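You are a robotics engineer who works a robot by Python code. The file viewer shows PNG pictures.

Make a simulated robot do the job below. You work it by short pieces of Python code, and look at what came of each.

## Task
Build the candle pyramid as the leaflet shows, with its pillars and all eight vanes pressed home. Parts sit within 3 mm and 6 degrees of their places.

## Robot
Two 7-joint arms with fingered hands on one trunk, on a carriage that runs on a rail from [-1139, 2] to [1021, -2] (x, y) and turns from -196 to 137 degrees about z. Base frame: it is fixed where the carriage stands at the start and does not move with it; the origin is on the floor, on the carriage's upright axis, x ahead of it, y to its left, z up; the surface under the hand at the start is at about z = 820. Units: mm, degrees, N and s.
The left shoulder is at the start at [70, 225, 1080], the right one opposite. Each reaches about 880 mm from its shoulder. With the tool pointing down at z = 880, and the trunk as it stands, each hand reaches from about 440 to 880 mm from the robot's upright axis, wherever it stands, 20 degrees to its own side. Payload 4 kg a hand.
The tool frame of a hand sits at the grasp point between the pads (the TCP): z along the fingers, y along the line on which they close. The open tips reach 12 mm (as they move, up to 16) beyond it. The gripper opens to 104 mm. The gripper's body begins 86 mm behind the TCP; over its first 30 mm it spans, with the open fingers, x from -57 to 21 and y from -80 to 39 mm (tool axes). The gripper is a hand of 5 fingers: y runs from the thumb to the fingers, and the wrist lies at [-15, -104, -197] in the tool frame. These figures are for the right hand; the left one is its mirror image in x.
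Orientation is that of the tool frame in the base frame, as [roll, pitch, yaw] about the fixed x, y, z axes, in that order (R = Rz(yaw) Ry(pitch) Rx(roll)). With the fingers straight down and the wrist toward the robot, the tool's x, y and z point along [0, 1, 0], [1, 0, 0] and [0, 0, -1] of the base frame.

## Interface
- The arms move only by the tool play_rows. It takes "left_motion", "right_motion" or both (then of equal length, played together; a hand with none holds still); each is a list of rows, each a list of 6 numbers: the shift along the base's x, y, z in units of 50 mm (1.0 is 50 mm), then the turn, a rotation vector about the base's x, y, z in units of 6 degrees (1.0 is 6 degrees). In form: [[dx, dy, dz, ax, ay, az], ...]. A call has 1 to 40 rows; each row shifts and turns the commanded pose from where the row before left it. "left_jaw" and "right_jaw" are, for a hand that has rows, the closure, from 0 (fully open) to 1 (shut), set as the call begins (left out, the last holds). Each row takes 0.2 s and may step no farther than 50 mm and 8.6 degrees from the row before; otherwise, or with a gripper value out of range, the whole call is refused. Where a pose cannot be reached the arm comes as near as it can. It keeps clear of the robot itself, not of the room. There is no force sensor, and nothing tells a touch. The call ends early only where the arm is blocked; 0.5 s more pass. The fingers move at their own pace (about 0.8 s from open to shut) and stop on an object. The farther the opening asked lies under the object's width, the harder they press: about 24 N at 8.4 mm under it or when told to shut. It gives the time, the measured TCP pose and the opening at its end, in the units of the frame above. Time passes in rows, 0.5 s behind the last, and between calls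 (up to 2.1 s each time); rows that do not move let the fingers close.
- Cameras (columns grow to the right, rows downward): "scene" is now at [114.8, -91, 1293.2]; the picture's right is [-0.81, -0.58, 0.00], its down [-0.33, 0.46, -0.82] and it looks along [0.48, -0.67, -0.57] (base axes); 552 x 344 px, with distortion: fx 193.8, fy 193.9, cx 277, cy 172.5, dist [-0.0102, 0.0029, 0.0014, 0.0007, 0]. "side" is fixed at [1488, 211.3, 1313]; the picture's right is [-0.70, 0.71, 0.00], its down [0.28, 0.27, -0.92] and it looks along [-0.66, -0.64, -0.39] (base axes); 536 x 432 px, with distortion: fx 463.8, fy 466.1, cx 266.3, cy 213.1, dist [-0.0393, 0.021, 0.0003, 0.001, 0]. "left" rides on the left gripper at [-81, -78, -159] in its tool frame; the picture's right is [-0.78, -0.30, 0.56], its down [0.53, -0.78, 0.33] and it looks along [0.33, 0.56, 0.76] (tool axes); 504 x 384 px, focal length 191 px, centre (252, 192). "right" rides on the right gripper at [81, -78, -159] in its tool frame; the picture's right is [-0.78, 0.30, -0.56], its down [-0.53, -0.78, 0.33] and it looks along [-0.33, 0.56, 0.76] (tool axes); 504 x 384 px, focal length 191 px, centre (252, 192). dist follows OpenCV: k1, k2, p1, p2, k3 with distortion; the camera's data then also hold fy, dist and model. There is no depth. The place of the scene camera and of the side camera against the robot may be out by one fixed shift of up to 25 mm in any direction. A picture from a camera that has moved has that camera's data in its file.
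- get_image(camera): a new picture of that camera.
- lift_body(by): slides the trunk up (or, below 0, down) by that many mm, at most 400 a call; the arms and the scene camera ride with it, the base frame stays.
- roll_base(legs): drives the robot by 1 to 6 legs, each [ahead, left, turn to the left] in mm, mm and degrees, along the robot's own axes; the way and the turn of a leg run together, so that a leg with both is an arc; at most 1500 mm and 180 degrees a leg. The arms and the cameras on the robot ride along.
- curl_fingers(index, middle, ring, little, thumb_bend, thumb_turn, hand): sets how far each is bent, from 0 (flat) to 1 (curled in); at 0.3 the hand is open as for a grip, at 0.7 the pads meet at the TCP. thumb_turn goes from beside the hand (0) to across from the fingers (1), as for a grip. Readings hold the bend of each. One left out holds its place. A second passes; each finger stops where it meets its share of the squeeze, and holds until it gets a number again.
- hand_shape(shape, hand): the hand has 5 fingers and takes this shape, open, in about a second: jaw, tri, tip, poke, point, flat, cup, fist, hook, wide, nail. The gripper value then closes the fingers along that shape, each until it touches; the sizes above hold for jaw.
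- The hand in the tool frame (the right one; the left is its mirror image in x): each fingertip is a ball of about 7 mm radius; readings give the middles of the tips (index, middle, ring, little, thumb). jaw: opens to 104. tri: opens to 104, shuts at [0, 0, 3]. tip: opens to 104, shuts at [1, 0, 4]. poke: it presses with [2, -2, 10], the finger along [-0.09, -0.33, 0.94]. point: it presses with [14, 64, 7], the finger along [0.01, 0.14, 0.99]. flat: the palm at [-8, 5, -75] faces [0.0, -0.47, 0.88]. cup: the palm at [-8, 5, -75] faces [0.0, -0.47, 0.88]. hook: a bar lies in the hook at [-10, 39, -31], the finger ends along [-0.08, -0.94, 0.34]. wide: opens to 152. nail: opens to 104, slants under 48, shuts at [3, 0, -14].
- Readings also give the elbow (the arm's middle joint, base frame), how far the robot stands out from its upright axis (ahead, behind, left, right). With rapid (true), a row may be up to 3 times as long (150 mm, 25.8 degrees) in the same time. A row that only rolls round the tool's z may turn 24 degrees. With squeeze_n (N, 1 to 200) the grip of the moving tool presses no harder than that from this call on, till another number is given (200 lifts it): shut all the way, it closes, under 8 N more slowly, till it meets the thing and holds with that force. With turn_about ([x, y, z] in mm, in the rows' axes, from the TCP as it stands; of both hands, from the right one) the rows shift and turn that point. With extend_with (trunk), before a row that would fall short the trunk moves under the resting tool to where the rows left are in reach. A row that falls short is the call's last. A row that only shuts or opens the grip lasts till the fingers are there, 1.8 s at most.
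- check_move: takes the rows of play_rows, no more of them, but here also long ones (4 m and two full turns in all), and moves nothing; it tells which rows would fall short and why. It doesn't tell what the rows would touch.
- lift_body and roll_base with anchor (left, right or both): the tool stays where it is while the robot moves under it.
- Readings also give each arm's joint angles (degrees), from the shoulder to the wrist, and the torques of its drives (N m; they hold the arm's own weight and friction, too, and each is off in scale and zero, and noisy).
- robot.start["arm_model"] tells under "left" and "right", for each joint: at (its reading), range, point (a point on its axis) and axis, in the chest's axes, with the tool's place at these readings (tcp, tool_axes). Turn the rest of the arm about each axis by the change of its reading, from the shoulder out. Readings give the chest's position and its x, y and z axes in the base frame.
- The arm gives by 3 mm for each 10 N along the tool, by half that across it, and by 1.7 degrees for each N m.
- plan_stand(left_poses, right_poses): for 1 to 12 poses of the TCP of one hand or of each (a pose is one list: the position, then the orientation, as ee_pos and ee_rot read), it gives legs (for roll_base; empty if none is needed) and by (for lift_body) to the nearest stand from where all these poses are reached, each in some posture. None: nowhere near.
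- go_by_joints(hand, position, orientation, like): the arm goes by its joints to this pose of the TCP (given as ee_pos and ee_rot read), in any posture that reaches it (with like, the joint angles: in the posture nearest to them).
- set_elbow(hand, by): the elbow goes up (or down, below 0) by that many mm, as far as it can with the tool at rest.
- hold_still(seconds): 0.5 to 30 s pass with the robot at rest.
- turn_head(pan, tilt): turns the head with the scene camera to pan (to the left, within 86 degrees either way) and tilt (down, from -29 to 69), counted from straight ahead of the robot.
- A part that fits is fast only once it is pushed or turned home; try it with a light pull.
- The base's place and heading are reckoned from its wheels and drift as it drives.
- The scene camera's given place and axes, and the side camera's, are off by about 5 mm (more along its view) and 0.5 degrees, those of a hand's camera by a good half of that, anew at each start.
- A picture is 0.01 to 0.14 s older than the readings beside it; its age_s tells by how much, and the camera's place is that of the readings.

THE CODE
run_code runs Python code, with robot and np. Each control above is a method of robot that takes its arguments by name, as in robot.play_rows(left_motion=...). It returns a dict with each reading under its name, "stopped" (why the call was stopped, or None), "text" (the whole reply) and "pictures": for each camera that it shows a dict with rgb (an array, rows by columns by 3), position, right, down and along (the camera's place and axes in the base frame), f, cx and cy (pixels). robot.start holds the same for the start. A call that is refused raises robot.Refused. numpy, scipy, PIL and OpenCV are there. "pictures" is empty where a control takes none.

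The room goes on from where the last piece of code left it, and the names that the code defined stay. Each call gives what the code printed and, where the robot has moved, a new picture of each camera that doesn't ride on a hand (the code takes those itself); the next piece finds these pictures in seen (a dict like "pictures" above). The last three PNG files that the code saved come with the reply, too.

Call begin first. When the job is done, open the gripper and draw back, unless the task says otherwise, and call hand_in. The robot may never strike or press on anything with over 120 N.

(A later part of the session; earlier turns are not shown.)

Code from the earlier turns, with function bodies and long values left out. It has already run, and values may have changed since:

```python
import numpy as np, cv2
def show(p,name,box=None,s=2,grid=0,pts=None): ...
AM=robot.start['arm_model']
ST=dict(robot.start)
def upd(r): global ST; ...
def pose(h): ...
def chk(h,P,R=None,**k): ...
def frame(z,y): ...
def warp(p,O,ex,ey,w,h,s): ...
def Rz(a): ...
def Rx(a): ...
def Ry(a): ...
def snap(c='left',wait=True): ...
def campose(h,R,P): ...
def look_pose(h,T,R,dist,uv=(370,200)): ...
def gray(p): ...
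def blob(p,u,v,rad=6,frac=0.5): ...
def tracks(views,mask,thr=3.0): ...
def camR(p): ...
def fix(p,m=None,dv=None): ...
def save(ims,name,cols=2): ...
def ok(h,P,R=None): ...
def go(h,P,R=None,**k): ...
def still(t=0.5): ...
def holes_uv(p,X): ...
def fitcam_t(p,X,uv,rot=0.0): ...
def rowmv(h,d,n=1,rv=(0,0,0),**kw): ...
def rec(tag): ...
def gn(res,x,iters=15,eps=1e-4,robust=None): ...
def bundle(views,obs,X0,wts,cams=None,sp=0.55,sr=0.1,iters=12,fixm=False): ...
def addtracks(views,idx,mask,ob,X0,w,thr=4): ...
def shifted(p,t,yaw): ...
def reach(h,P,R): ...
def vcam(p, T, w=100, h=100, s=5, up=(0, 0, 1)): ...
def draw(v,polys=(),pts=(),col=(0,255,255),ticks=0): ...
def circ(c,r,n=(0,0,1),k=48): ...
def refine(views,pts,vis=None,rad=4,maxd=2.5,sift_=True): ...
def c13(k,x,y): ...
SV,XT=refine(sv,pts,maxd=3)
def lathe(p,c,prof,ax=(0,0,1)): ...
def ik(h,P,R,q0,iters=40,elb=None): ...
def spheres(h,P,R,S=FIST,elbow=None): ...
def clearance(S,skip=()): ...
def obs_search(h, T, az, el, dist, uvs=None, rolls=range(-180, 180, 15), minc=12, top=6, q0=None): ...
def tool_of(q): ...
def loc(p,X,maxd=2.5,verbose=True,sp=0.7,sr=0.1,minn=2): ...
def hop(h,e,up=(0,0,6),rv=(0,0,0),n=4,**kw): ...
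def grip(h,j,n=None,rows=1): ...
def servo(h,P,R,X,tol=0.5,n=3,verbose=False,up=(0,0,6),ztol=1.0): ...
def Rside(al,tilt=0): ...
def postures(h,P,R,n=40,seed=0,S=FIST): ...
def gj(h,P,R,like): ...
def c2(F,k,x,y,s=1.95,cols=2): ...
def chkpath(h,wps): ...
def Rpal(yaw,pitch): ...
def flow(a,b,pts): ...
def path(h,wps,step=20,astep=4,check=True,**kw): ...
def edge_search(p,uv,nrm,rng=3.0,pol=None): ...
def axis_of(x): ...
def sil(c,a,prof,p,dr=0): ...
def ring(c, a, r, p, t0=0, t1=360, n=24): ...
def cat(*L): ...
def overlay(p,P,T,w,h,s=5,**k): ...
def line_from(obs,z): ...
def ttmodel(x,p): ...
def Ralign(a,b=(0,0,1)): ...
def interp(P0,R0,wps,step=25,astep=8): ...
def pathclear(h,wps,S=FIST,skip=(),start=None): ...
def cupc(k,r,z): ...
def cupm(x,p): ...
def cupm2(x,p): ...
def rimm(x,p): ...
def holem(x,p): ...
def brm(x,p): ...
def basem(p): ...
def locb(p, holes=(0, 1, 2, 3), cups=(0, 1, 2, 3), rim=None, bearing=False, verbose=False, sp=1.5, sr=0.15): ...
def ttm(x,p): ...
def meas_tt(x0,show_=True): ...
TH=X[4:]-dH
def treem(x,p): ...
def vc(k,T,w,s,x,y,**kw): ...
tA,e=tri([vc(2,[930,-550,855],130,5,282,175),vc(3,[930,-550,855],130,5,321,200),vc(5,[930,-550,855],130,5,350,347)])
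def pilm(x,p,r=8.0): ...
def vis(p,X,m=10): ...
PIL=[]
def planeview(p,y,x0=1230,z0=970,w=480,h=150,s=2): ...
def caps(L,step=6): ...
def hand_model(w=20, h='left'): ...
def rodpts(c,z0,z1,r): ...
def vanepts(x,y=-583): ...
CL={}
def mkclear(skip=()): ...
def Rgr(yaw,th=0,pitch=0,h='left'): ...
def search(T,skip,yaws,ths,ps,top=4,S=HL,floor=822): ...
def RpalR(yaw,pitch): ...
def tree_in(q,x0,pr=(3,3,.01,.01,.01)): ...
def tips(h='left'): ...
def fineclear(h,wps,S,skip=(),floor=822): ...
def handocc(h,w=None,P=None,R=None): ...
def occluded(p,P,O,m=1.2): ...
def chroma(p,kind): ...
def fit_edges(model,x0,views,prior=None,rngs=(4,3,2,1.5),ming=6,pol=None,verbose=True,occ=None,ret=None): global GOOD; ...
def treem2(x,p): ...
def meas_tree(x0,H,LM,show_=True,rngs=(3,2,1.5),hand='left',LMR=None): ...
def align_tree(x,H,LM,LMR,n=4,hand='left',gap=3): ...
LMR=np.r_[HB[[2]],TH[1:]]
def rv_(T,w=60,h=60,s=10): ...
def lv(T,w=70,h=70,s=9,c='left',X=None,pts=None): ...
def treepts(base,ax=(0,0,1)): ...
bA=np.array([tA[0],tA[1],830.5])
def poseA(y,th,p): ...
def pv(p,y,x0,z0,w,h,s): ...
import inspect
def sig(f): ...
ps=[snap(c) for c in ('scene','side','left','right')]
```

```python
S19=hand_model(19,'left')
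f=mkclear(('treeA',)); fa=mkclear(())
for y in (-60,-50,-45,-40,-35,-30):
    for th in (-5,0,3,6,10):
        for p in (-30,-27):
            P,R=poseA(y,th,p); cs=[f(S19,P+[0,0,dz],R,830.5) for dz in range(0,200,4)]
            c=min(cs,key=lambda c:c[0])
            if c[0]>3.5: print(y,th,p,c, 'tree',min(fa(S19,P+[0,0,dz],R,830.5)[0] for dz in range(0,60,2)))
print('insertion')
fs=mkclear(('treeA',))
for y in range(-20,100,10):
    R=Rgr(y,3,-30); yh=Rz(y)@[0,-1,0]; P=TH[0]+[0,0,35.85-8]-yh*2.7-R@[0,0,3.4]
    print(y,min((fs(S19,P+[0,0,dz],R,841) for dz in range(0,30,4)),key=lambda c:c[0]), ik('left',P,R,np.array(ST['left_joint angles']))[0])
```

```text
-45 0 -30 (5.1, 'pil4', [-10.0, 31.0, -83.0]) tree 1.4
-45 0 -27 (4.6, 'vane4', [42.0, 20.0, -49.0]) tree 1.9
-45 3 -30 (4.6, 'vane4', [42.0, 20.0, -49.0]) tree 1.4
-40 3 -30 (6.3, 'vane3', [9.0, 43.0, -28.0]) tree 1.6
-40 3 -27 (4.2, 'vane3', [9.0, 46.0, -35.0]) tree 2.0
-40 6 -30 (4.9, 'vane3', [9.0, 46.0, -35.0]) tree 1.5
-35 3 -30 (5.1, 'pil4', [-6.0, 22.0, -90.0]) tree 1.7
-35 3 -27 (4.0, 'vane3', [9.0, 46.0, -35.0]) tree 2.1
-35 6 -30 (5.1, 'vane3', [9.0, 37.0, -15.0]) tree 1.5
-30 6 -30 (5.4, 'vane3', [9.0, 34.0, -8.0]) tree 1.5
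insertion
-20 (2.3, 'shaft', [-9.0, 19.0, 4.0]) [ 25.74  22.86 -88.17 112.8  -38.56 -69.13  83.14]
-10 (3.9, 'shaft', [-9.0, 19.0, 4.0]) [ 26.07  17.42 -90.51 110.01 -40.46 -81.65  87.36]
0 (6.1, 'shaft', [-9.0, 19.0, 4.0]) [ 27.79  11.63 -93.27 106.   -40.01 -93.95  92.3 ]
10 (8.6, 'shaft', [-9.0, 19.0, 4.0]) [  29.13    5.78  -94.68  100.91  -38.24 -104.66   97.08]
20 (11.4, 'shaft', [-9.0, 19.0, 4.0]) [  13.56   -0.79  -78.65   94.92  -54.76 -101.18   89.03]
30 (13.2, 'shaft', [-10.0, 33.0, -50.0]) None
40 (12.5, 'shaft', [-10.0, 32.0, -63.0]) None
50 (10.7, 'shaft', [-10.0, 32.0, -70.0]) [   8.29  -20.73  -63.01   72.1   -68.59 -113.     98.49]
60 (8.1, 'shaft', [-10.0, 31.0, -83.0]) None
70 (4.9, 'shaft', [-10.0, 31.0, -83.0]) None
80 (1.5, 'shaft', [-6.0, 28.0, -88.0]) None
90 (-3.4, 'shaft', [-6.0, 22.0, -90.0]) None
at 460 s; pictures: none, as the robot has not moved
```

```python
PA,RA=poseA(-40,3,-30); print(PA)
P0,R0=pose('left')
W=[(P0+[30,20,80],R0),([800,-500,1090],Rgr(-45,3,-20)),(PA+[0,0,190],RA),(PA+[0,0,100],RA),(PA,RA)]
print(chkpath('left',W)[:600])
q=np.array(ST['left_joint angles'])
for P,R in interp(P0,R0,W,step=50,astep=10):
    q2,pts=ik('left',P,R,q)
    if q2 is not None: q=q2
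    print(P.round(),None if q2 is None else q2.round())
print(fineclear('left',W,S19,skip=('treeA',)))
print(AM['left']['range'])
```

```text
[ 941.3  -540.62  869.29]
every row is in reach
left fingertips at the last pose, as now bent (base frame): [[921.0, -553.0, 879.0], [934.0, -564.0, 879.0], [984.0, -533.0, 913.0], [996.0, -537.0, 918.0], [954.0, -525.0, 855.0]]
[ 614. -480. 1038.] [  98.   35. -114.  114.   70.  -35.   29.]
[ 630. -470. 1078.] [ 103.   39. -113.  118.   76.  -37.   26.]
[ 672. -477. 1081.] [ 103.   49. -115.  121.   72.  -33.   26.]
[ 715. -485. 1084.] [ 103.   58. -116.  123.   71.  -28.   22.]
[ 757. -492. 1087.] [ 102.   67. -117.  123.   74.  -23.   16.]
[ 800. -500. 1090.] [ 103.   75. -120.  122.   84.  -17.    4.]
[ 835. -510. 1082.] [ 101.   78. -120.  118.  104.  -14.  -20.]
[ 871. -520. 1075.] [  93.   81. -113.  113.  128.  -14.  -47.]
[ 906. -530. 1067.] [  82.   83. -104.  108.  149.  -17.  -70.]
[ 941. -541. 1059.] [ 55.  84. -76. 101. 159. -21. -82.]
[ 941. -541. 1014.] [ 31.  79. -55.  98. 157. -22. -87.]
[ 941. -541.  969.] [ 22.  73. -47.  93. 156. -23. -91.]
[ 941. -541.  919.] [ 18.  67. -45.  86. 157. -26. -98.]
[ 941. -541.  869.] [  16.   60.  -44.   78.  157.  -29. -104.]
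((6.3, 'vane3', [9.0, 40.0, -22.0]), [941.0, -541.0, 893.0])
[[-66.0, 170.0], [-23.0, 147.0], [-147.0, 147.0], [2.0, 144.0], [-164.0, 164.0], [-115.0, 115.0], [-172.0, 172.0]]
at 460 s; pictures: scene, side
```

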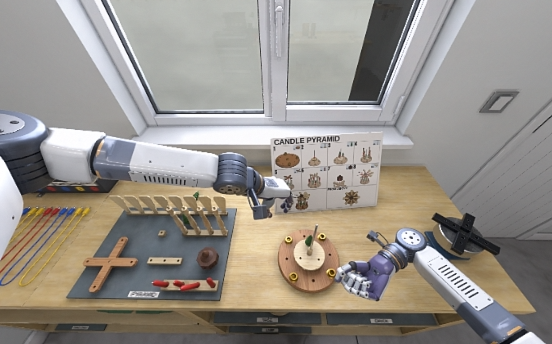

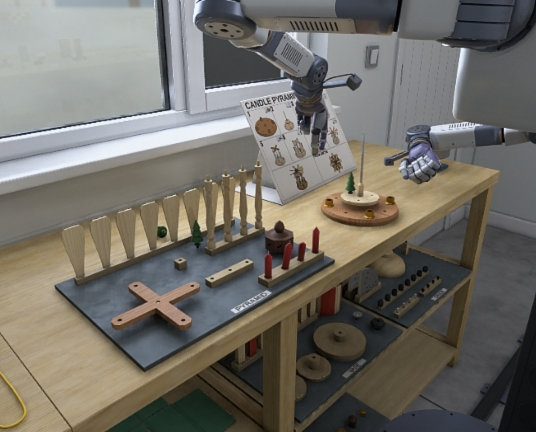

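```python
for dz in (190,0):
    print('dz',dz); o=postures('left',PA+[0,0,dz],RA)
    for k in o[:12]: print(k)
print(ST['chest position'],ST['trunk travel left (down, up)'])
```

```text
dz 190
mg 43 [  2.  68.  -7. 101. 116. -36. -51.] elbow [1133.  -93. 1185.] (48.1, 'pillars', 2)
mg 43 [ 39.  83. -58. 101. -28.  22. 103.] elbow [1155. -114. 1276.] (48.1, 'pillars', 2)
mg 43 [ 69.  84. -91. 101. -16.  21.  94.] elbow [1156. -121. 1295.] (48.1, 'pillars', 2)
mg 37 [ 10.  28.  23. 101.  78. -78. -45.] elbow [ 988. -140. 1028.] (48.1, 'pillars', 2)
mg 35 [  4.  45.  12. 101. -89.  59. 137.] elbow [1063. -104. 1080.] (48.1, 'pillars', 2)
mg 20 [ -46.  118.    1.  101. -120.  -33. -145.] elbow [1119. -198. 1415.] (48.1, 'pillars', 2)
mg 14 [106.   2. 133. 101. 121. 100.  35.] elbow [ 847. -399. 1398.] (48.1, 'pillars', 2)
mg 9 [-57. 102.  26. 101.  20.  21.  64.] elbow [1150. -146. 1345.] (48.1, 'pillars', 2)
(np.float64(42.61405078209026), array([  2.34,  67.75,  -7.45, 101.39, 115.56, -35.67, -50.92]), array([1133.42,  -93.48, 1185.47]), (48.1, 'pillars', 2))
(np.float64(42.61243396061923), array([ 39.13,  82.75, -58.43, 101.39, -27.88,  22.39, 103.37]), array([1154.95, -114.02, 1275.88]), (48.1, 'pillars', 2))
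(np.float64(42.60364409541688), array([ 68.94,  83.74, -91.22, 101.4 , -15.91,  20.95,  93.62]), array([1155.65, -121.16, 1294.78]), (48.1, 'pillars', 2))
(np.float64(37.495190066294), array([ 10.32,  28.34,  23.18, 101.4 ,  77.97, -77.5 , -45.09]), array([ 988.28, -140.08, 1028.3 ]), (48.1, 'pillars', 2))
(np.float64(35.28679301505136), array([  3.88,  44.88,  11.71, 101.39, -88.57,  59.26, 136.71]), array([1062.56, -104.32, 1079.53]), (48.1, 'pillars', 2))
(np.float64(20.383599637140215), array([ -45.62,  118.35,    1.09,  101.39, -120.22,  -32.82, -145.46]), array([1119.3 , -197.93, 1414.55]), (48.1, 'pillars', 2))
(np.float64(14.313300785156457), array([106.33,   1.85, 132.69, 101.43, 120.99, 100.4 ,  34.99]), array([ 847.  , -399.13, 1398.16]), (48.1, 'pillars', 2))
(np.float64(9.13037194635448), array([-56.87, 102.3 ,  26.3 , 101.39,  19.84,  21.31,  64.08]), array([1150.29, -145.89, 1344.97]), (48.1, 'pillars', 2))
dz 0
mg 66 [ 19.  61. -48.  78. -18.  28.  73.] elbow [1111. -137. 1153.] (-8.7, 'pillars', 0)
mg 66 [  8.  54. -26.  78. -45.  34.  90.] elbow [1088. -114. 1111.] (-8.7, 'pillars', 0)
mg 63 [  2.  40.  -4.  78. -72.  46. 102.] elbow [1037.  -99. 1055.] (-8.7, 'pillars', 0)
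mg 57 [  2.  34.   4.  78.  99. -53. -76.] elbow [1010. -100. 1035.] (-8.7, 'pillars', 0)
mg 55 [ 47.  66. -92.  78.  25.  29.  43.] elbow [1123. -182. 1209.] (-8.7, 'pillars', 0)
mg 36 [  5.  51. -20.  78. 128. -36. -86.] elbow [1078. -108. 1097.] (-8.7, 'pillars', 0)
mg 30 [  64.   64. -117.   78.   45.   34.   31.] elbow [1119. -212. 1236.] (-8.7, 'pillars', 0)
mg 18 [  71.   62. -128.   78. -127.  -37. -154.] elbow [1114. -228. 1249.] (-8.7, 'pillars', 0)
(np.float64(66.28974661662892), array([ 18.53,  61.35, -48.28,  77.71, -17.7 ,  28.27,  72.71]), array([1111.16, -136.99, 1152.96]), (-8.7, 'pillars', 0))
(np.float64(66.27691283438507), array([  7.63,  53.66, -26.44,  77.72, -44.54,  33.6 ,  89.78]), array([1088.39, -113.99, 1111.25]), (-8.7, 'pillars', 0))
(np.float64(62.91933759599864), array([  2.23,  39.92,  -3.79,  77.71, -72.03,  46.49, 102.07]), array([1036.9 ,  -98.94, 1055.07]), (-8.7, 'pillars', 0))
(np.float64(56.770140386944945), array([  2.2 ,  33.77,   4.24,  77.78,  98.96, -52.79, -75.93]), array([1009.95,  -99.7 , 1034.87]), (-8.7, 'pillars', 0))
(np.float64(55.49206129594012), array([ 47.06,  66.08, -91.51,  77.71,  25.26,  29.24,  43.13]), array([1122.85, -182.28, 1208.94]), (-8.7, 'pillars', 0))
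(np.float64(36.21110033571), array([  5.44,  50.54, -20.29,  77.72, 127.79, -36.3 , -86.06]), array([1077.87, -108.25, 1097.03]), (-8.7, 'pillars', 0))
(np.float64(30.38949747347648), array([  64.11,   64.27, -116.61,   77.71,   44.93,   33.75,   30.92]), array([1118.85, -211.7 , 1236.16]), (-8.7, 'pillars', 0))
(np.float64(18.347861137884365), array([  71.26,   62.24, -127.95,   77.72, -126.55,  -36.79, -153.65]), array([1113.94, -227.58, 1248.71]), (-8.7, 'pillars', 0))
(np.float64(17.99523075265469), array([ 26.15,  -3.76,  60.65,  77.75,  42.2 , -97.  , -91.55]), array([ 815.5 , -228.75, 1014.52]), (-8.7, 'pillars', 0))
(np.float64(17.449839633620485), array([  54.05,   65.76, -101.62,   77.72, -146.55,  -30.72, -142.18]), array([1122.2 , -193.43, 1219.98]), (-8.7, 'pillars', 0))
(np.float64(3.641878660670187), array([ 79.83,   8.61, 143.36,  77.71, 132.86,  94.22,  29.68]), array([ 883.96, -395.82, 1240.94]), (-8.7, 'pillars', 0))
[594.3, -1.0, 1315.7] [-810.0, 130.0]
at 460 s; pictures: none, as the robot has not moved
```

```python
path('left',[(P0+[30,20,90],R0),([800,-500,1110],Rgr(-45,3,-20))],step=35,astep=6)
gj('left',PA+[0,0,230],RA,[2,60,0,104,105,-45,-50])
grip('left',0.74)
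print(chkpath('left',[(PA+[0,0,100],RA),(PA,RA)])[:300])
p=snap(); q=loc(p,XT[3:9]); save([show(q,None,s=3,pts=np.r_[XT[3:9],[tA],[bA],PIL])],'a',1)
```

```text
left at [ 801.8 -500.1 1110.7] err [ 1.8 -0.1  0.7] q [101.5, 76.2, -114.0, 122.8, 85.5, -20.4, 3.2] elbow [1149.5, -166.8, 1328.1] tips [[-8.4, 23.7, 4.7], [7.9, 23.7, 4.1], [0.6, -24.9, 2.9]]
left at [940.0, -539.8, 1098.6] [3.2, 62.1, 2.6, 103.8, 104.7, -45.7, -40.6] [1117.2, -96.2, 1158.1]
gap 26.9 tips [[-8.3, 19.5, 4.3], [7.9, 21.3, 3.6], [25.0, -6.8, -55.5], [35.2, -7.8, -62.1], [-0.1, -20.2, 2.2]]
every row is in reach
left fingertips at the last pose, as now bent (base frame): [[924.0, -551.0, 877.0], [936.0, -562.0, 877.0], [985.0, -533.0, 913.0], [996.0, -537.0, 918.0], [953.0, -528.0, 857.0]]
loc: too few 0
Traceback (most recent call last):
  File "code102", line 5, in <module>
    p=snap(); q=loc(p,XT[3:9]); save([show(q,None,s=3,pts=np.r_[XT[3:9],[tA],[bA],PIL])],'a',1)
                                                          ~~~~~^^^^^^^^^^^^^^^^^^^^^^^
ValueError: all the input array dimensions except for the concatenation axis must match exactly, but along dimension 1, the array at index 0 has size 3 and the array at index 3 has size 5
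at 467 s; pictures: scene, side
```

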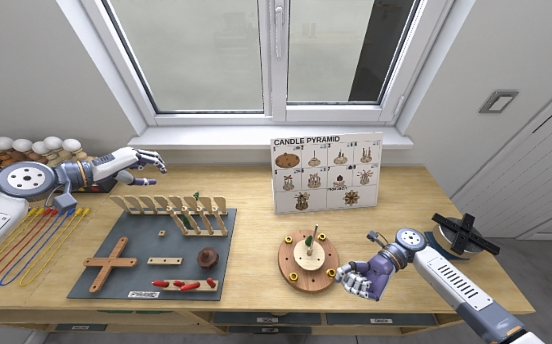

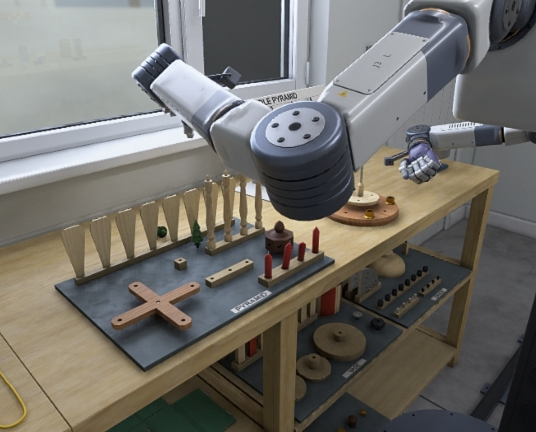

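```python
PIL=np.array(PIL); print(PIL)
PT=PIL[:,:3]
p1=snap(); q1=loc(p1,XT[3:9])
go('left',PA+[0,0,140],RA,step=25)
p2=snap(); q2=loc(p2,XT[3:9])
save([show(q,None,s=2,pts=np.r_[XT[3:9],[tA],[bA],PT]) for q in (q1,q2)],'a',2)
```

```text
[[ 933.3  -501.8   993.63   -0.      0.  ]
 [ 886.4  -501.41  993.68   -0.      0.  ]
 [ 839.51 -501.04  993.82    0.      0.  ]
 [ 792.66 -500.58  993.88   -0.      0.  ]]
loc: too few 0
left at [ 943.  -541.5 1011.3] err [ 1.7  -0.88  2.01] ang 0.5 gap 26.2 q [0.2, 53.6, 0.2, 97.5, 103.2, -44.3, -52.4]
loc: too few 0
at 468 s; pictures: scene, side, a.png
```

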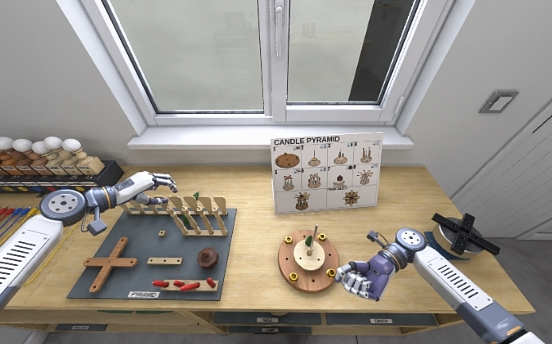

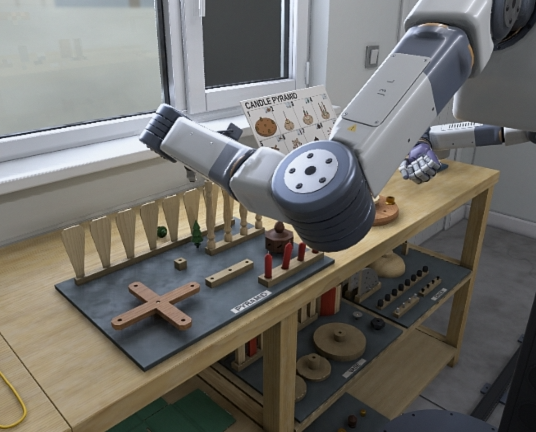

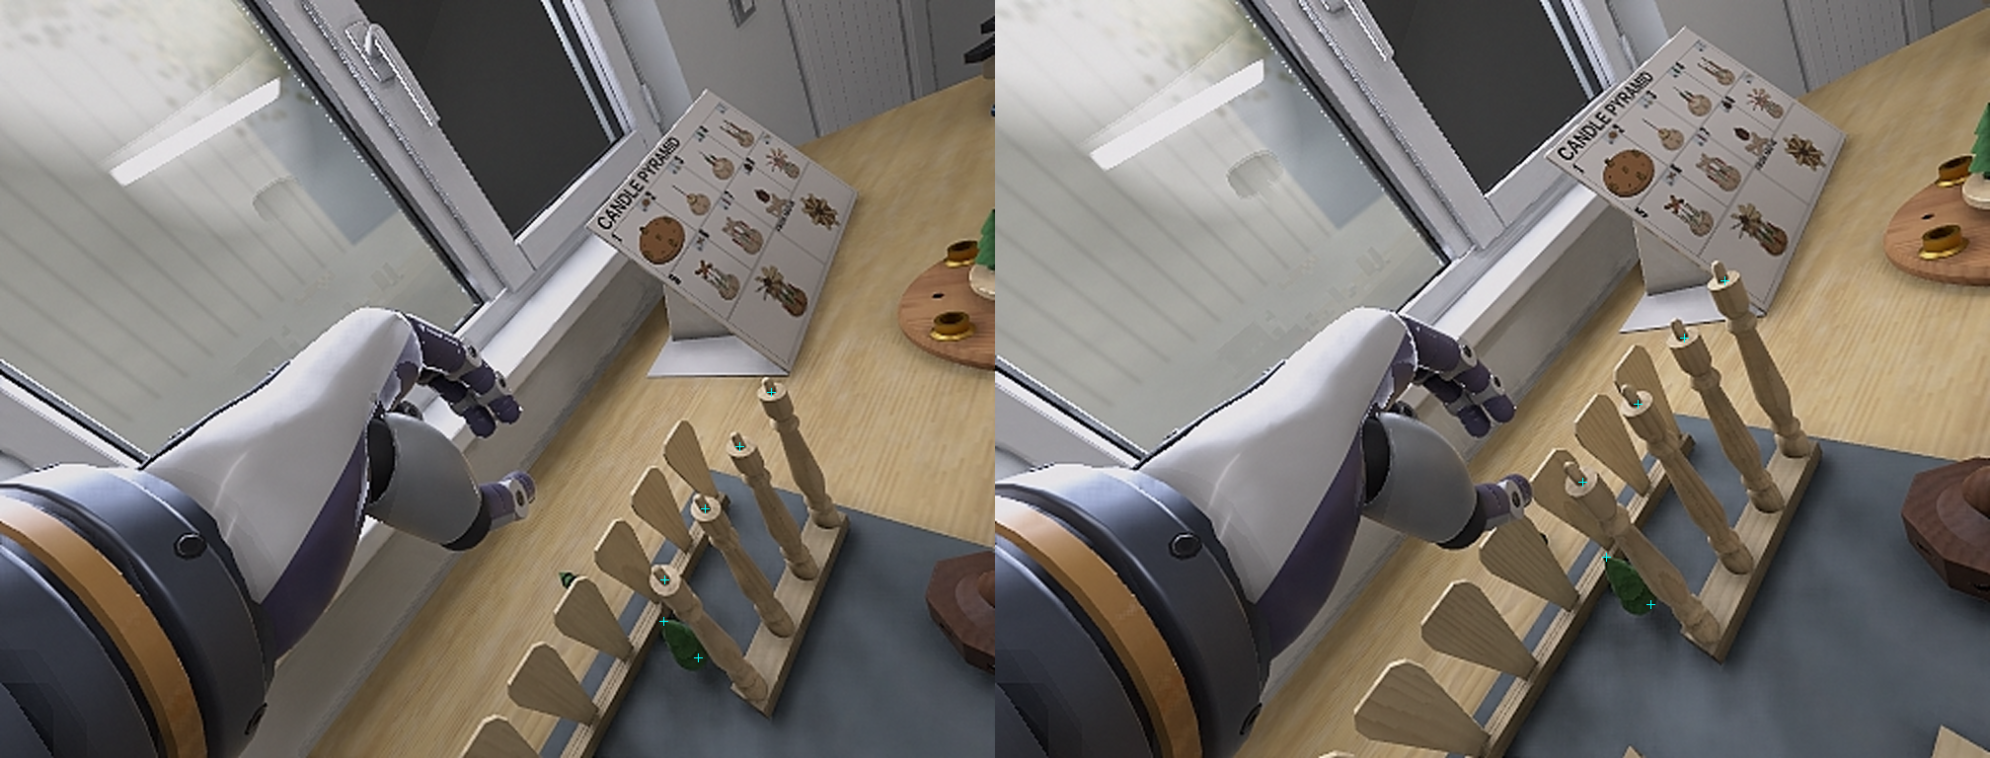

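```python
go('left',PA+[0,0,100],RA,step=10)
go('left',PA+[0,0,62],RA,step=8)
still()
p=snap(); q=fix(p); print(pose('left')[0])
def tm(x,p): return treem2(np.r_[x[:5],0],p)
S=handocc('left')
save([show(q,None,s=2,pts=np.r_[[tA],[bA],PT]), overlay(q,np.r_[tm(np.r_[bA,0,0],q)[0],[tA]],bA+[0,0,50],120,120,8)],'a',2)
```

```text
left at [ 941.  -541.6  967.7] err [-0.3  -0.98 -1.59] ang 0.1 gap 26.2 q [0.3, 48.8, -0.9, 92.5, 103.9, -45.1, -59.7]
left at [ 941.6 -538.2  932. ] err [0.3  2.42 0.71] ang 0.1 gap 26.2 q [0.0, 45.8, -1.9, 88.2, 105.5, -45.1, -66.2]
[ 941.6 -537.9  931.9]
at 472 s; pictures: scene, side, a.png
```

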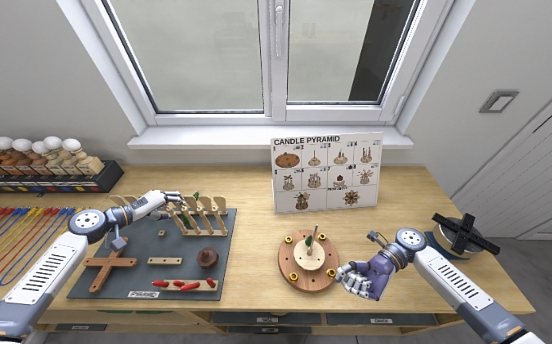

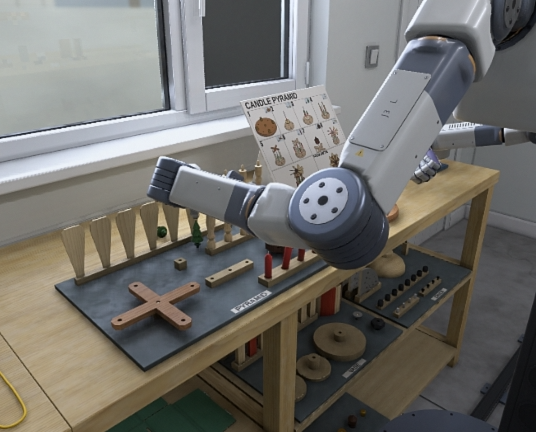

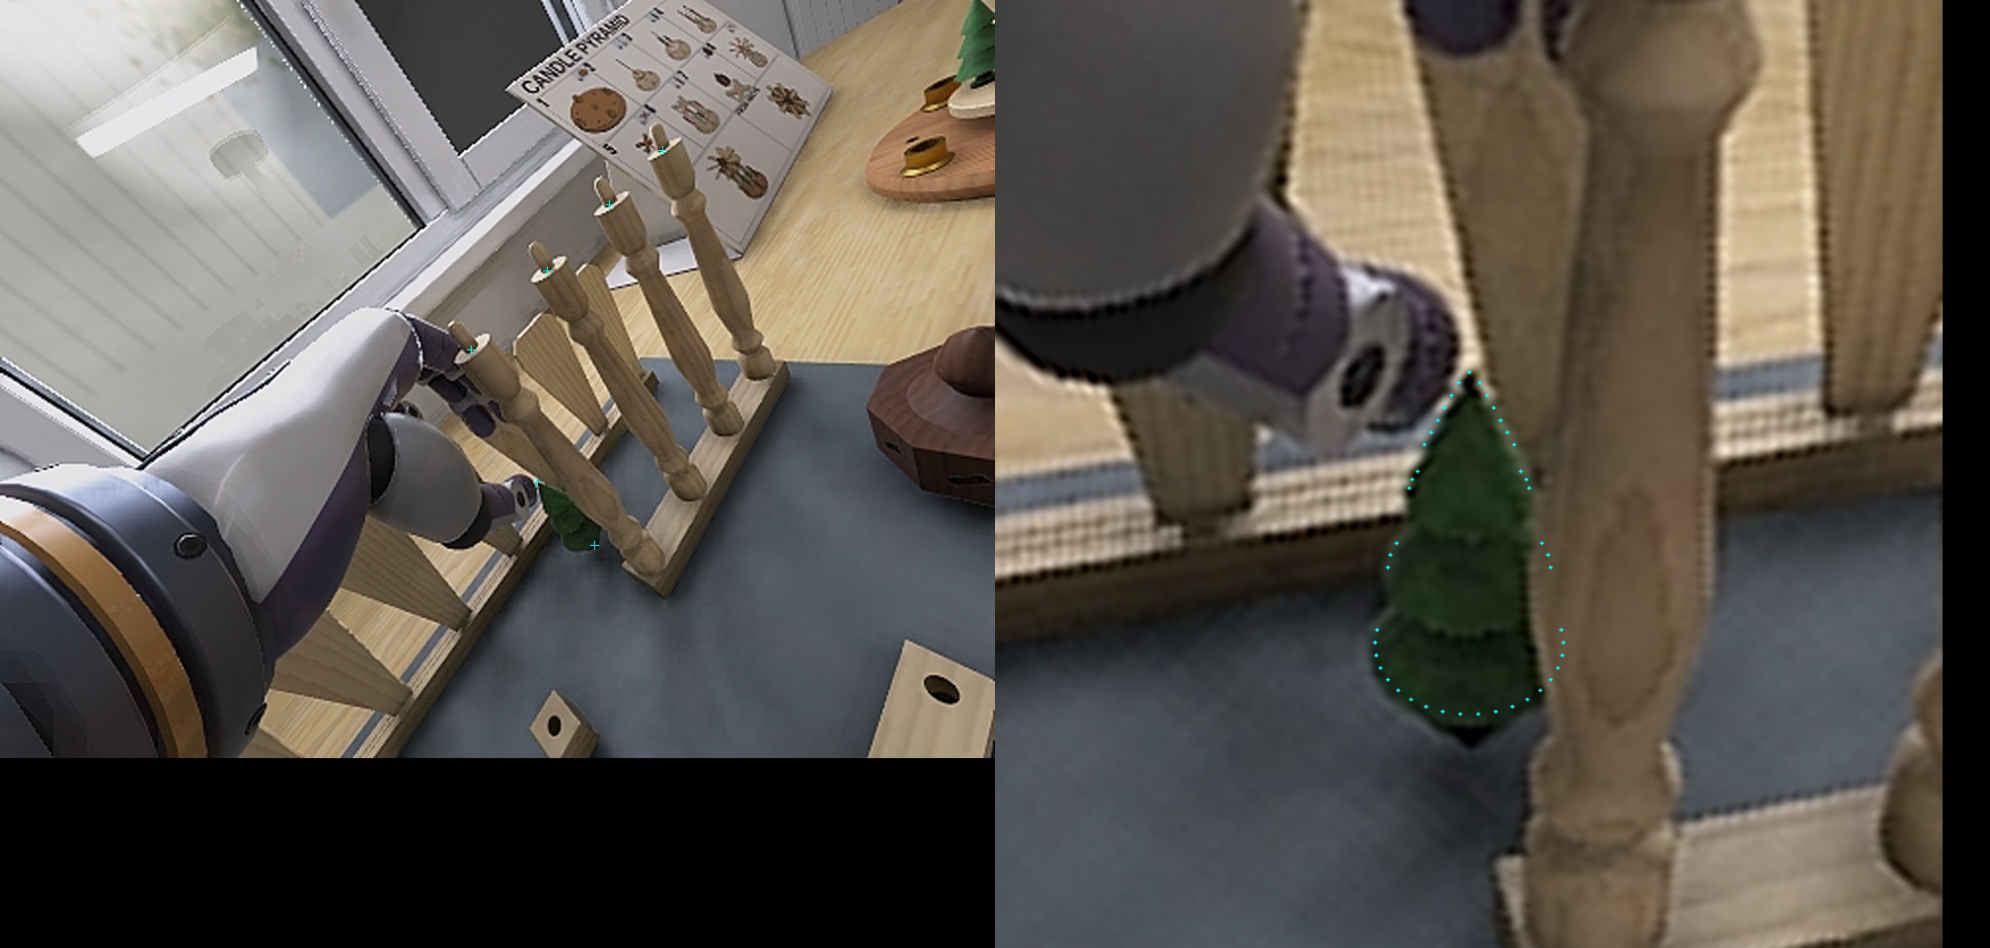

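```python
def down(h,P,n=4,gain=0.7):
    # go to P; horizontal error corrected with a gain against hysteresis
    e=np.array(P)-pose(h)[0]; e[:2]*=gain; rowmv(h,e,n=n); print('err',pose(h)[0]-P, ST[h+'_joint angles'])
grip('left',0.725)
down('left',PA+[0,0,45],3,0.8)
down('left',PA+[0,0,28],3,0.6)
still(); p=snap(); q=fix(p); print(pose('left')[0]-PA, tips())
save([show(q,None,s=2,pts=np.r_[[tA],[bA],PT]), overlay(q,np.r_[tm(np.r_[bA,0,0],q)[0],[tA]],bA+[0,0,50],120,120,8)],'a',2)
```

```text
gap 27.0 tips [[-8.8, 20.8, 3.7], [7.9, 21.6, 4.4], [25.0, -6.8, -55.5], [35.2, -7.8, -62.1], [-0.1, -21.7, 3.3]]
err [ 0.9  -0.88 -0.69] [1.1, 43.7, -2.6, 85.0, 105.6, -45.7, -69.2]
err [-0.4  -1.48  1.41] [1.4, 42.0, -2.6, 82.6, 105.9, -46.2, -72.1]
[-0.3  -1.48 29.61] [[-8.8, 20.8, 3.7], [7.9, 21.6, 4.4], [-0.1, -21.7, 3.3]]
at 475 s; pictures: scene, side, a.png
```

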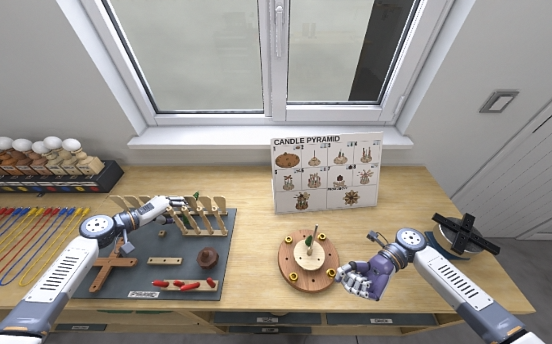

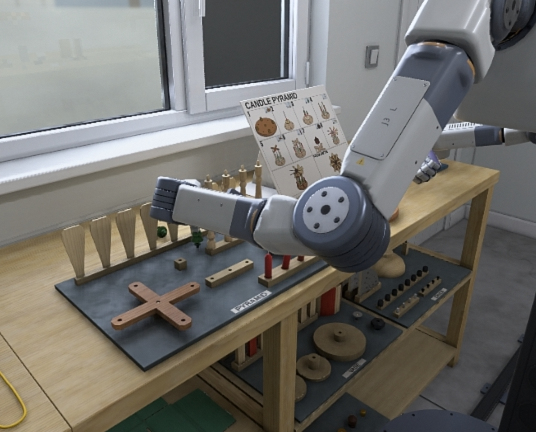

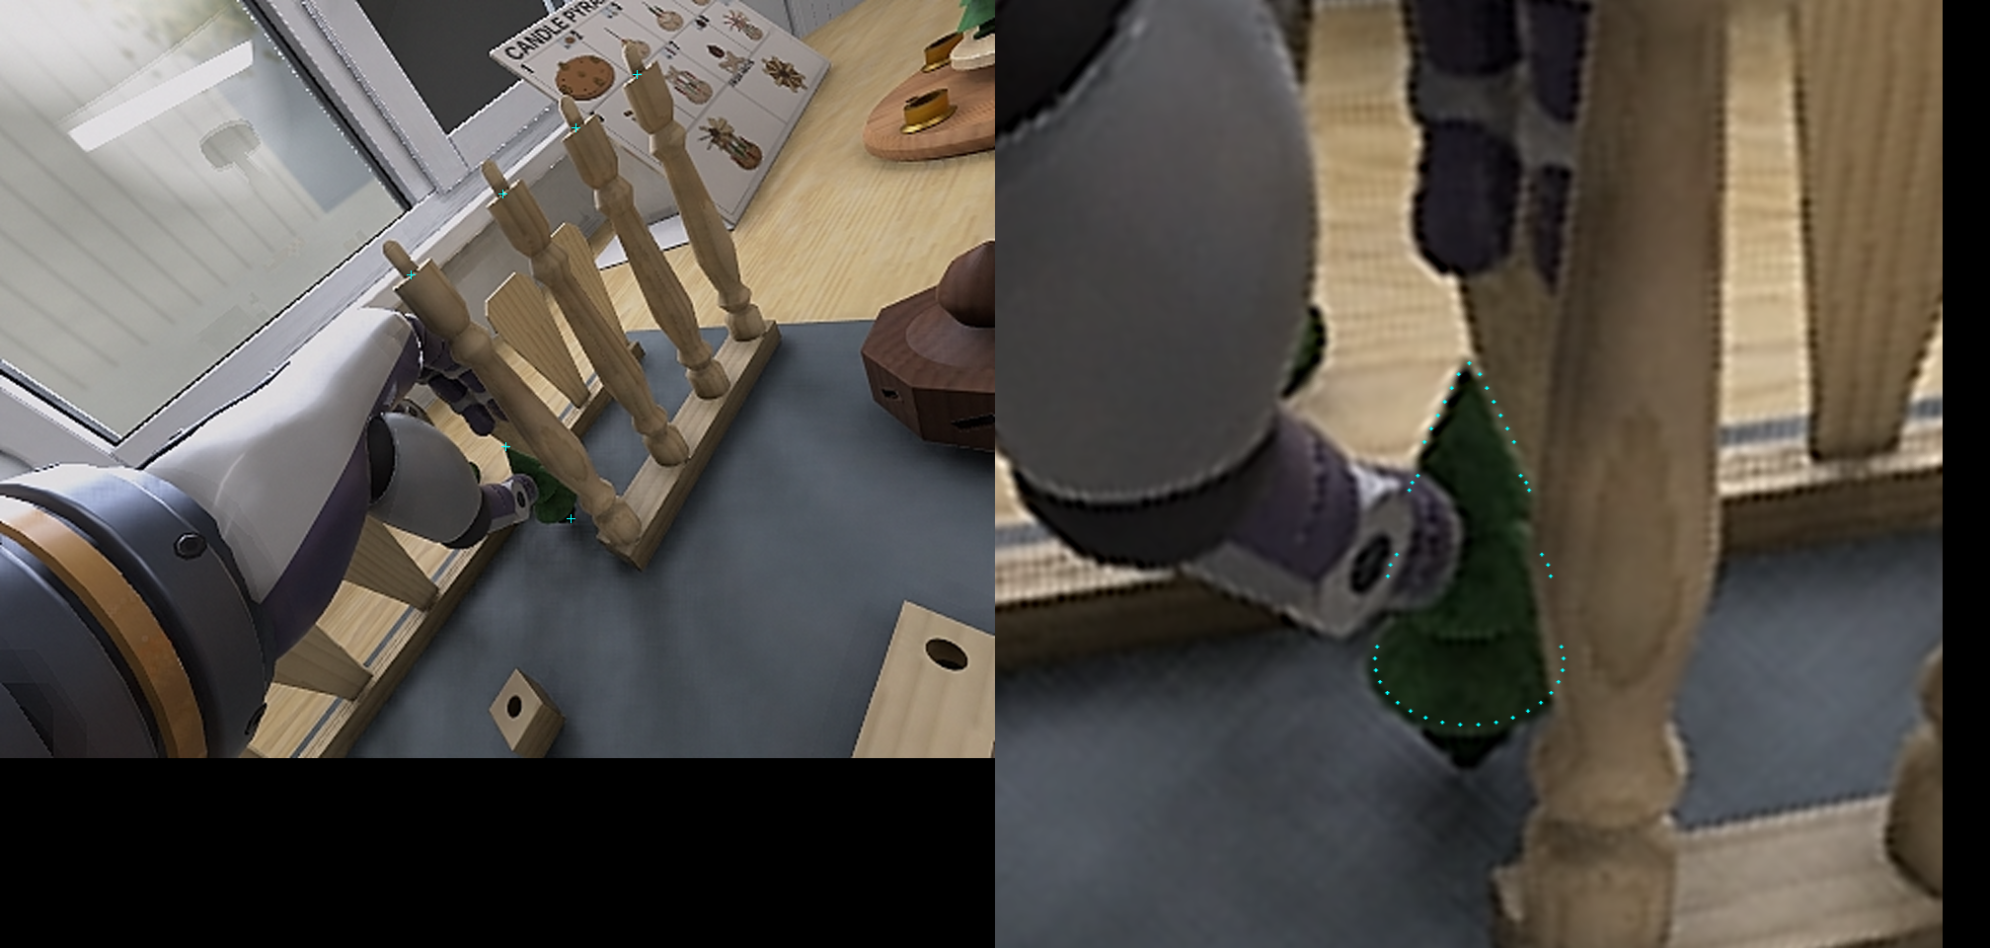

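```python
down('left',PA+[0,0,14],3,0.6)
down('left',PA+[0,0,0],3,0.5)
still(); p=snap(); q=fix(p); print(pose('left')[0]-PA, tips())
P,R=pose('left'); print([ (P+R@np.array(t)-bA).round(1) for t in tips()])
save([show(q,None,s=2,pts=np.r_[[tA],[bA],PT]), overlay(q,np.r_[tm(np.r_[bA,0,0],q)[0],[tA]],bA+[0,0,40],100,100,9)],'a',2)
```

```text
err [-0.1  -1.28 -2.49] [1.9, 40.3, -2.7, 80.0, 106.2, -46.8, -75.0]
err [-0.5   0.22  0.41] [2.0, 39.1, -2.6, 78.3, 106.4, -47.1, -77.0]
[-0.5   0.22  0.51] [[-8.8, 20.8, 3.7], [7.9, 21.6, 4.4], [-0.1, -21.7, 3.3]]
[array([-16.8,  -6.3,  47. ]), array([ -4.7, -17.8,  45.9]), array([12.8, 17.1, 25.6])]
at 477 s; pictures: scene, side, a.png
```

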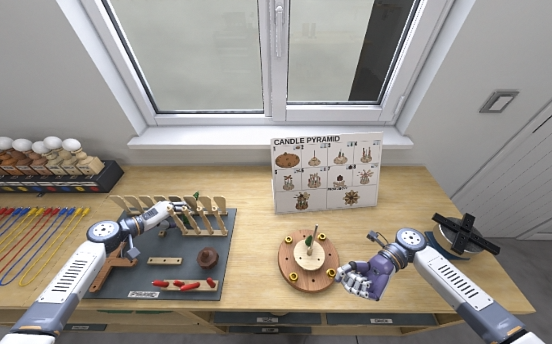

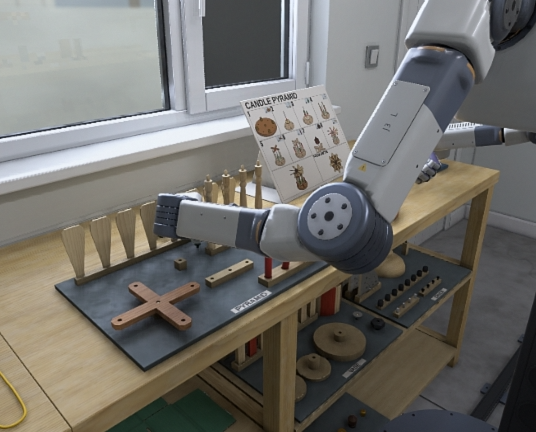

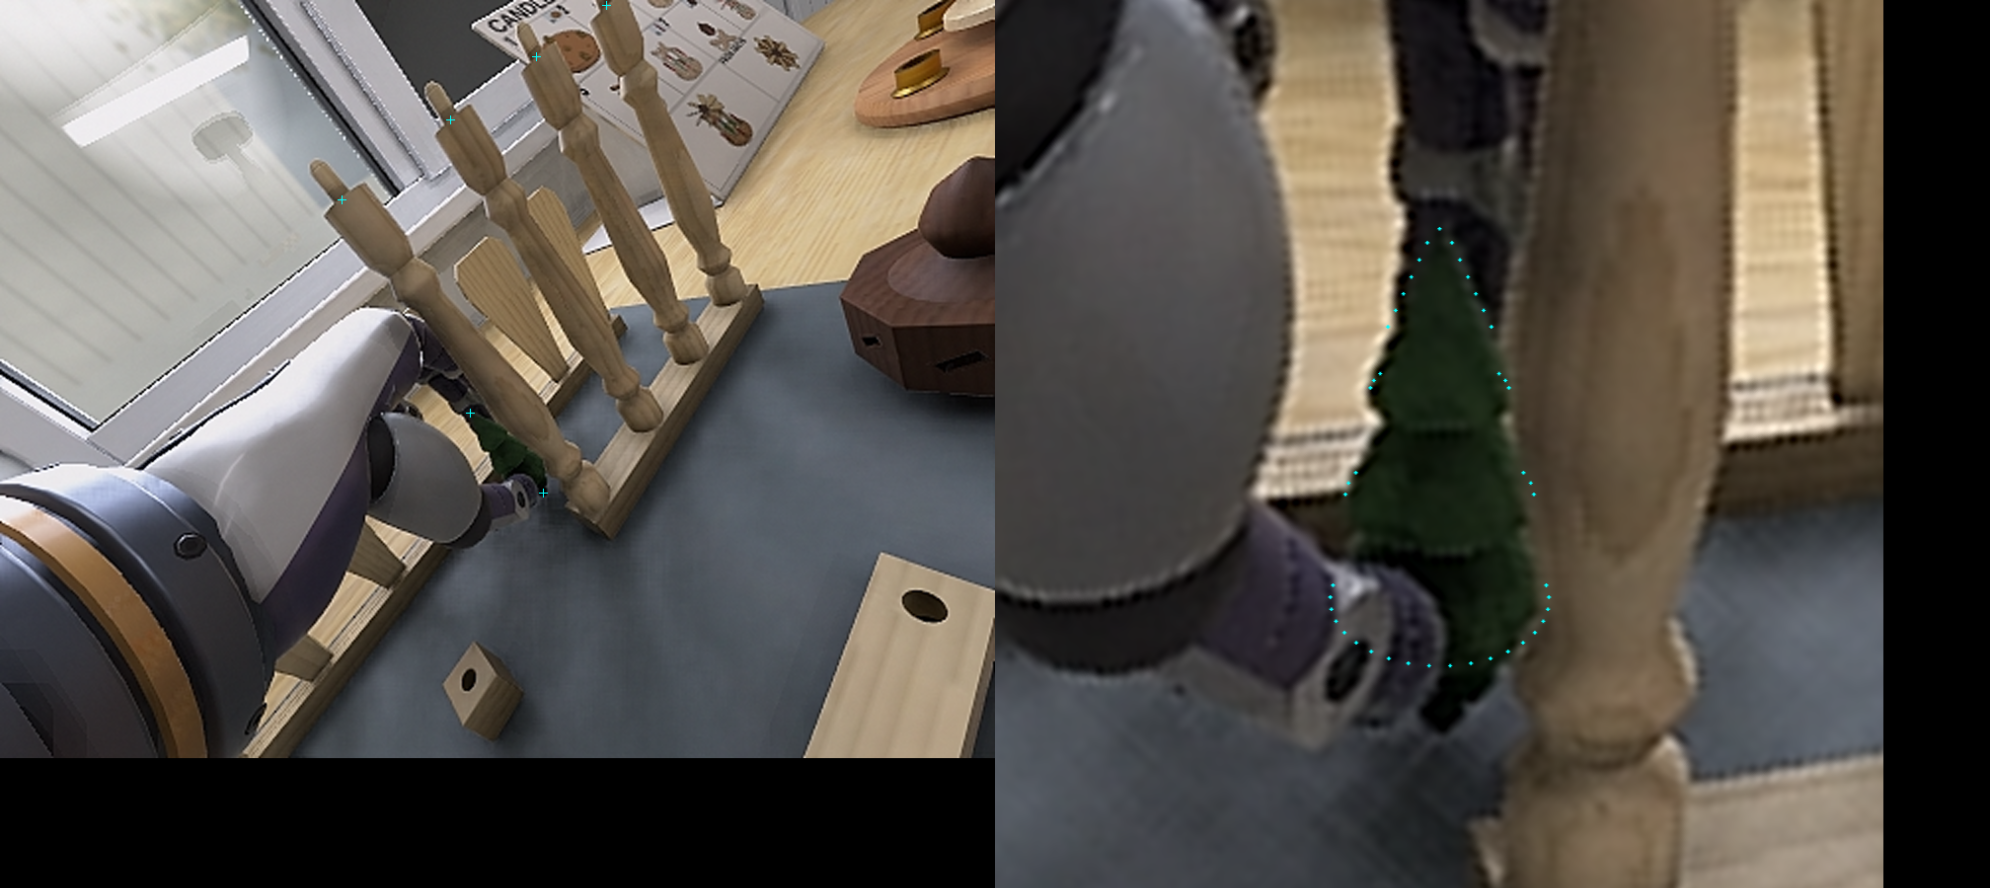

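```python
grip('left',1.0,7)
still(); q1=fix(snap())
rowmv('left',[0,0,15],n=4); still(); q2=fix(snap()); print(tips(),pose('left')[0]-PA)
d=pose('left')[0]-PA
save([overlay(q1,np.r_[tm(np.r_[bA,0,0],q1)[0],[tA]],bA+[0,0,40],100,100,9),overlay(q2,np.r_[tm(np.r_[bA+d,0,0],q2)[0],[tA+d]],bA+d+[0,0,40],100,100,9)],'a',2)
```

```text
gap 12.7 tips [[-9.1, 14.5, 3.7], [7.8, 12.1, 4.1], [25.0, -7.2, -56.2], [35.2, -7.8, -62.1], [-0.3, -15.2, 2.4]]
[[-9.1, 14.5, 3.7], [8.1, 10.6, 3.8], [0.5, -11.7, 1.6]] [-0.6  -0.28 16.01]
at 480 s; pictures: scene, side, a.png
```

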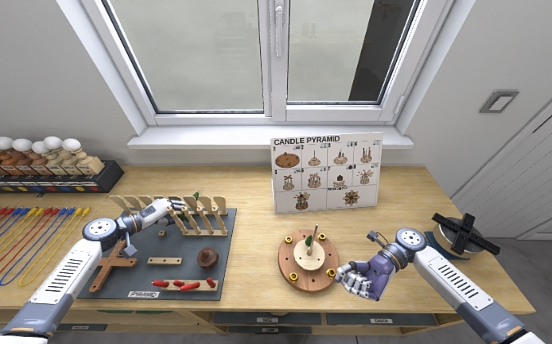

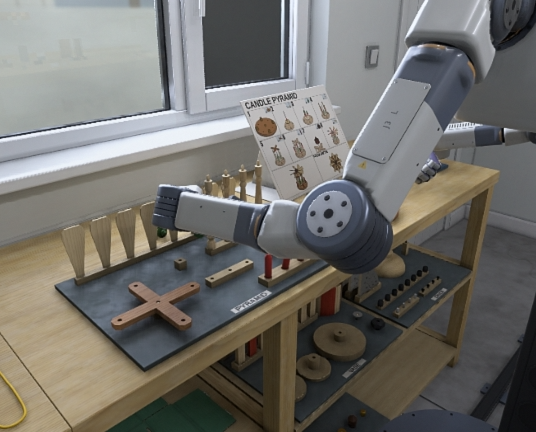

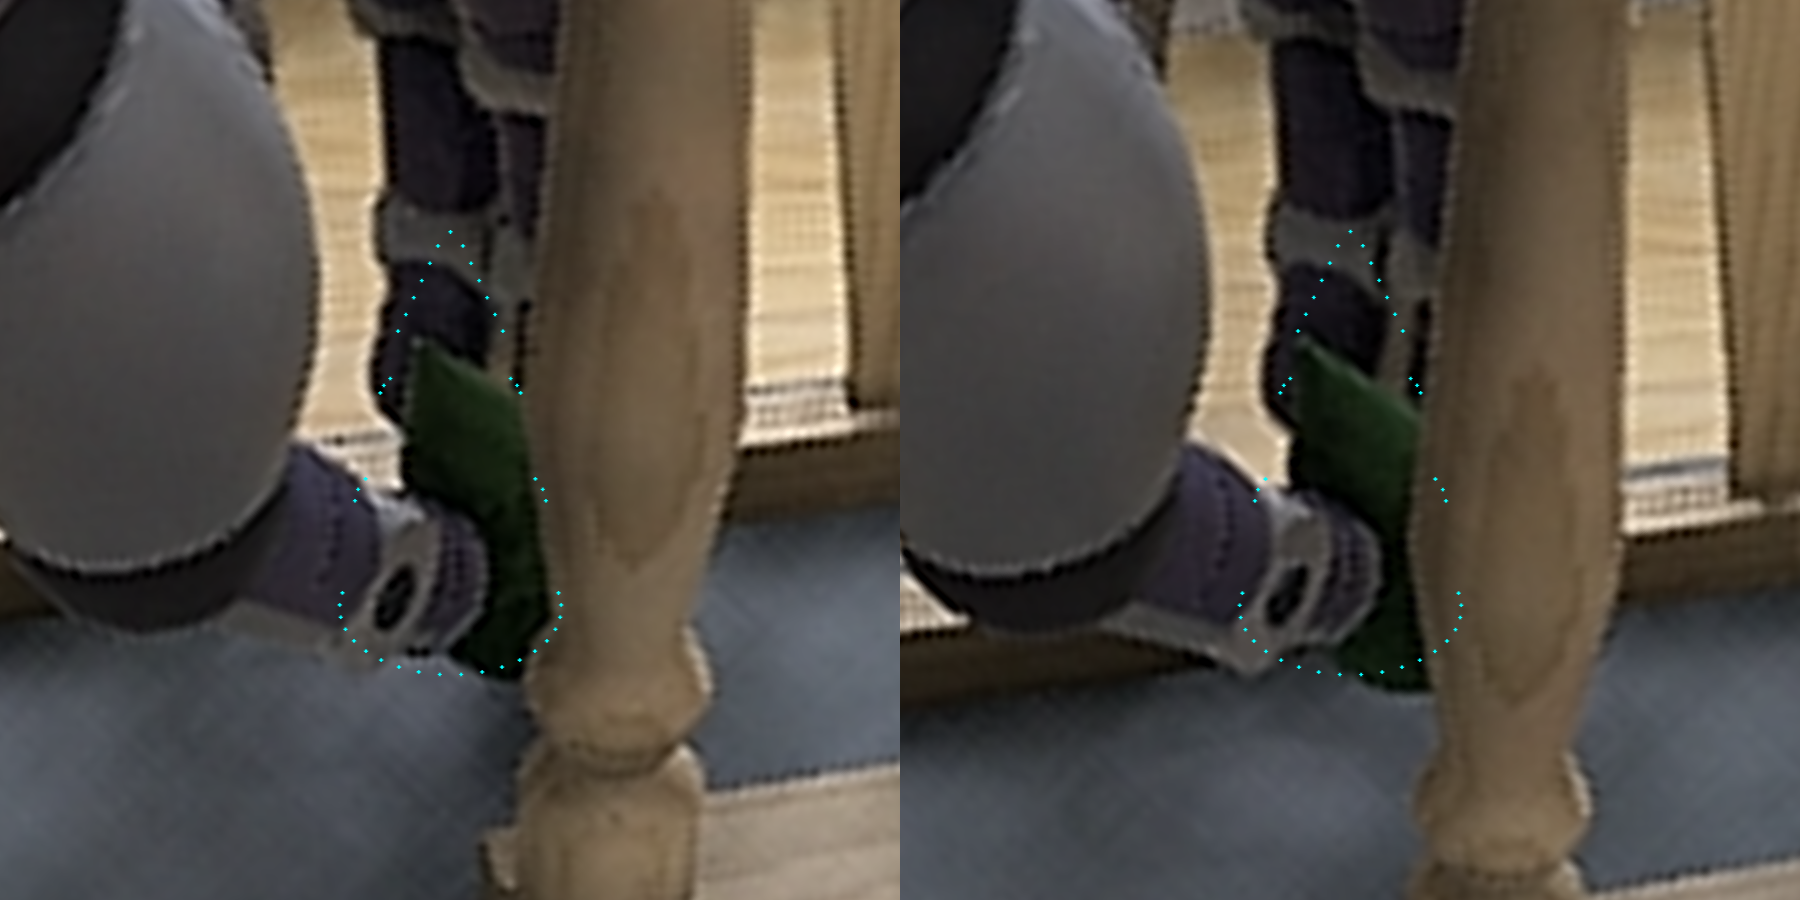

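```python
still(1.0); print(tips())
rowmv('left',[0,0,30],n=6); print(tips()); q1=fix(snap())
rowmv('left',[0,0,50],n=8); still(); print(tips(),pose('left')[0]-PA); q2=fix(snap())
P,R=pose('left')
save([draw(vcam(q,tool_of(q)[0]+R@[0,0,10],100,100,9)) for q in (q1,q2)],'a',2)
```

```text
[[-9.1, 14.5, 3.7], [8.1, 10.6, 3.8], [0.5, -11.7, 1.6]]
[[-9.1, 12.6, 3.3], [8.2, 11.5, 3.4], [0.5, -11.7, 1.6]]
[[-9.1, 12.6, 3.3], [8.2, 11.5, 3.4], [1.6, -12.0, 2.8]] [-1.1   1.72 96.91]
at 485 s; pictures: scene, side, a.png
```

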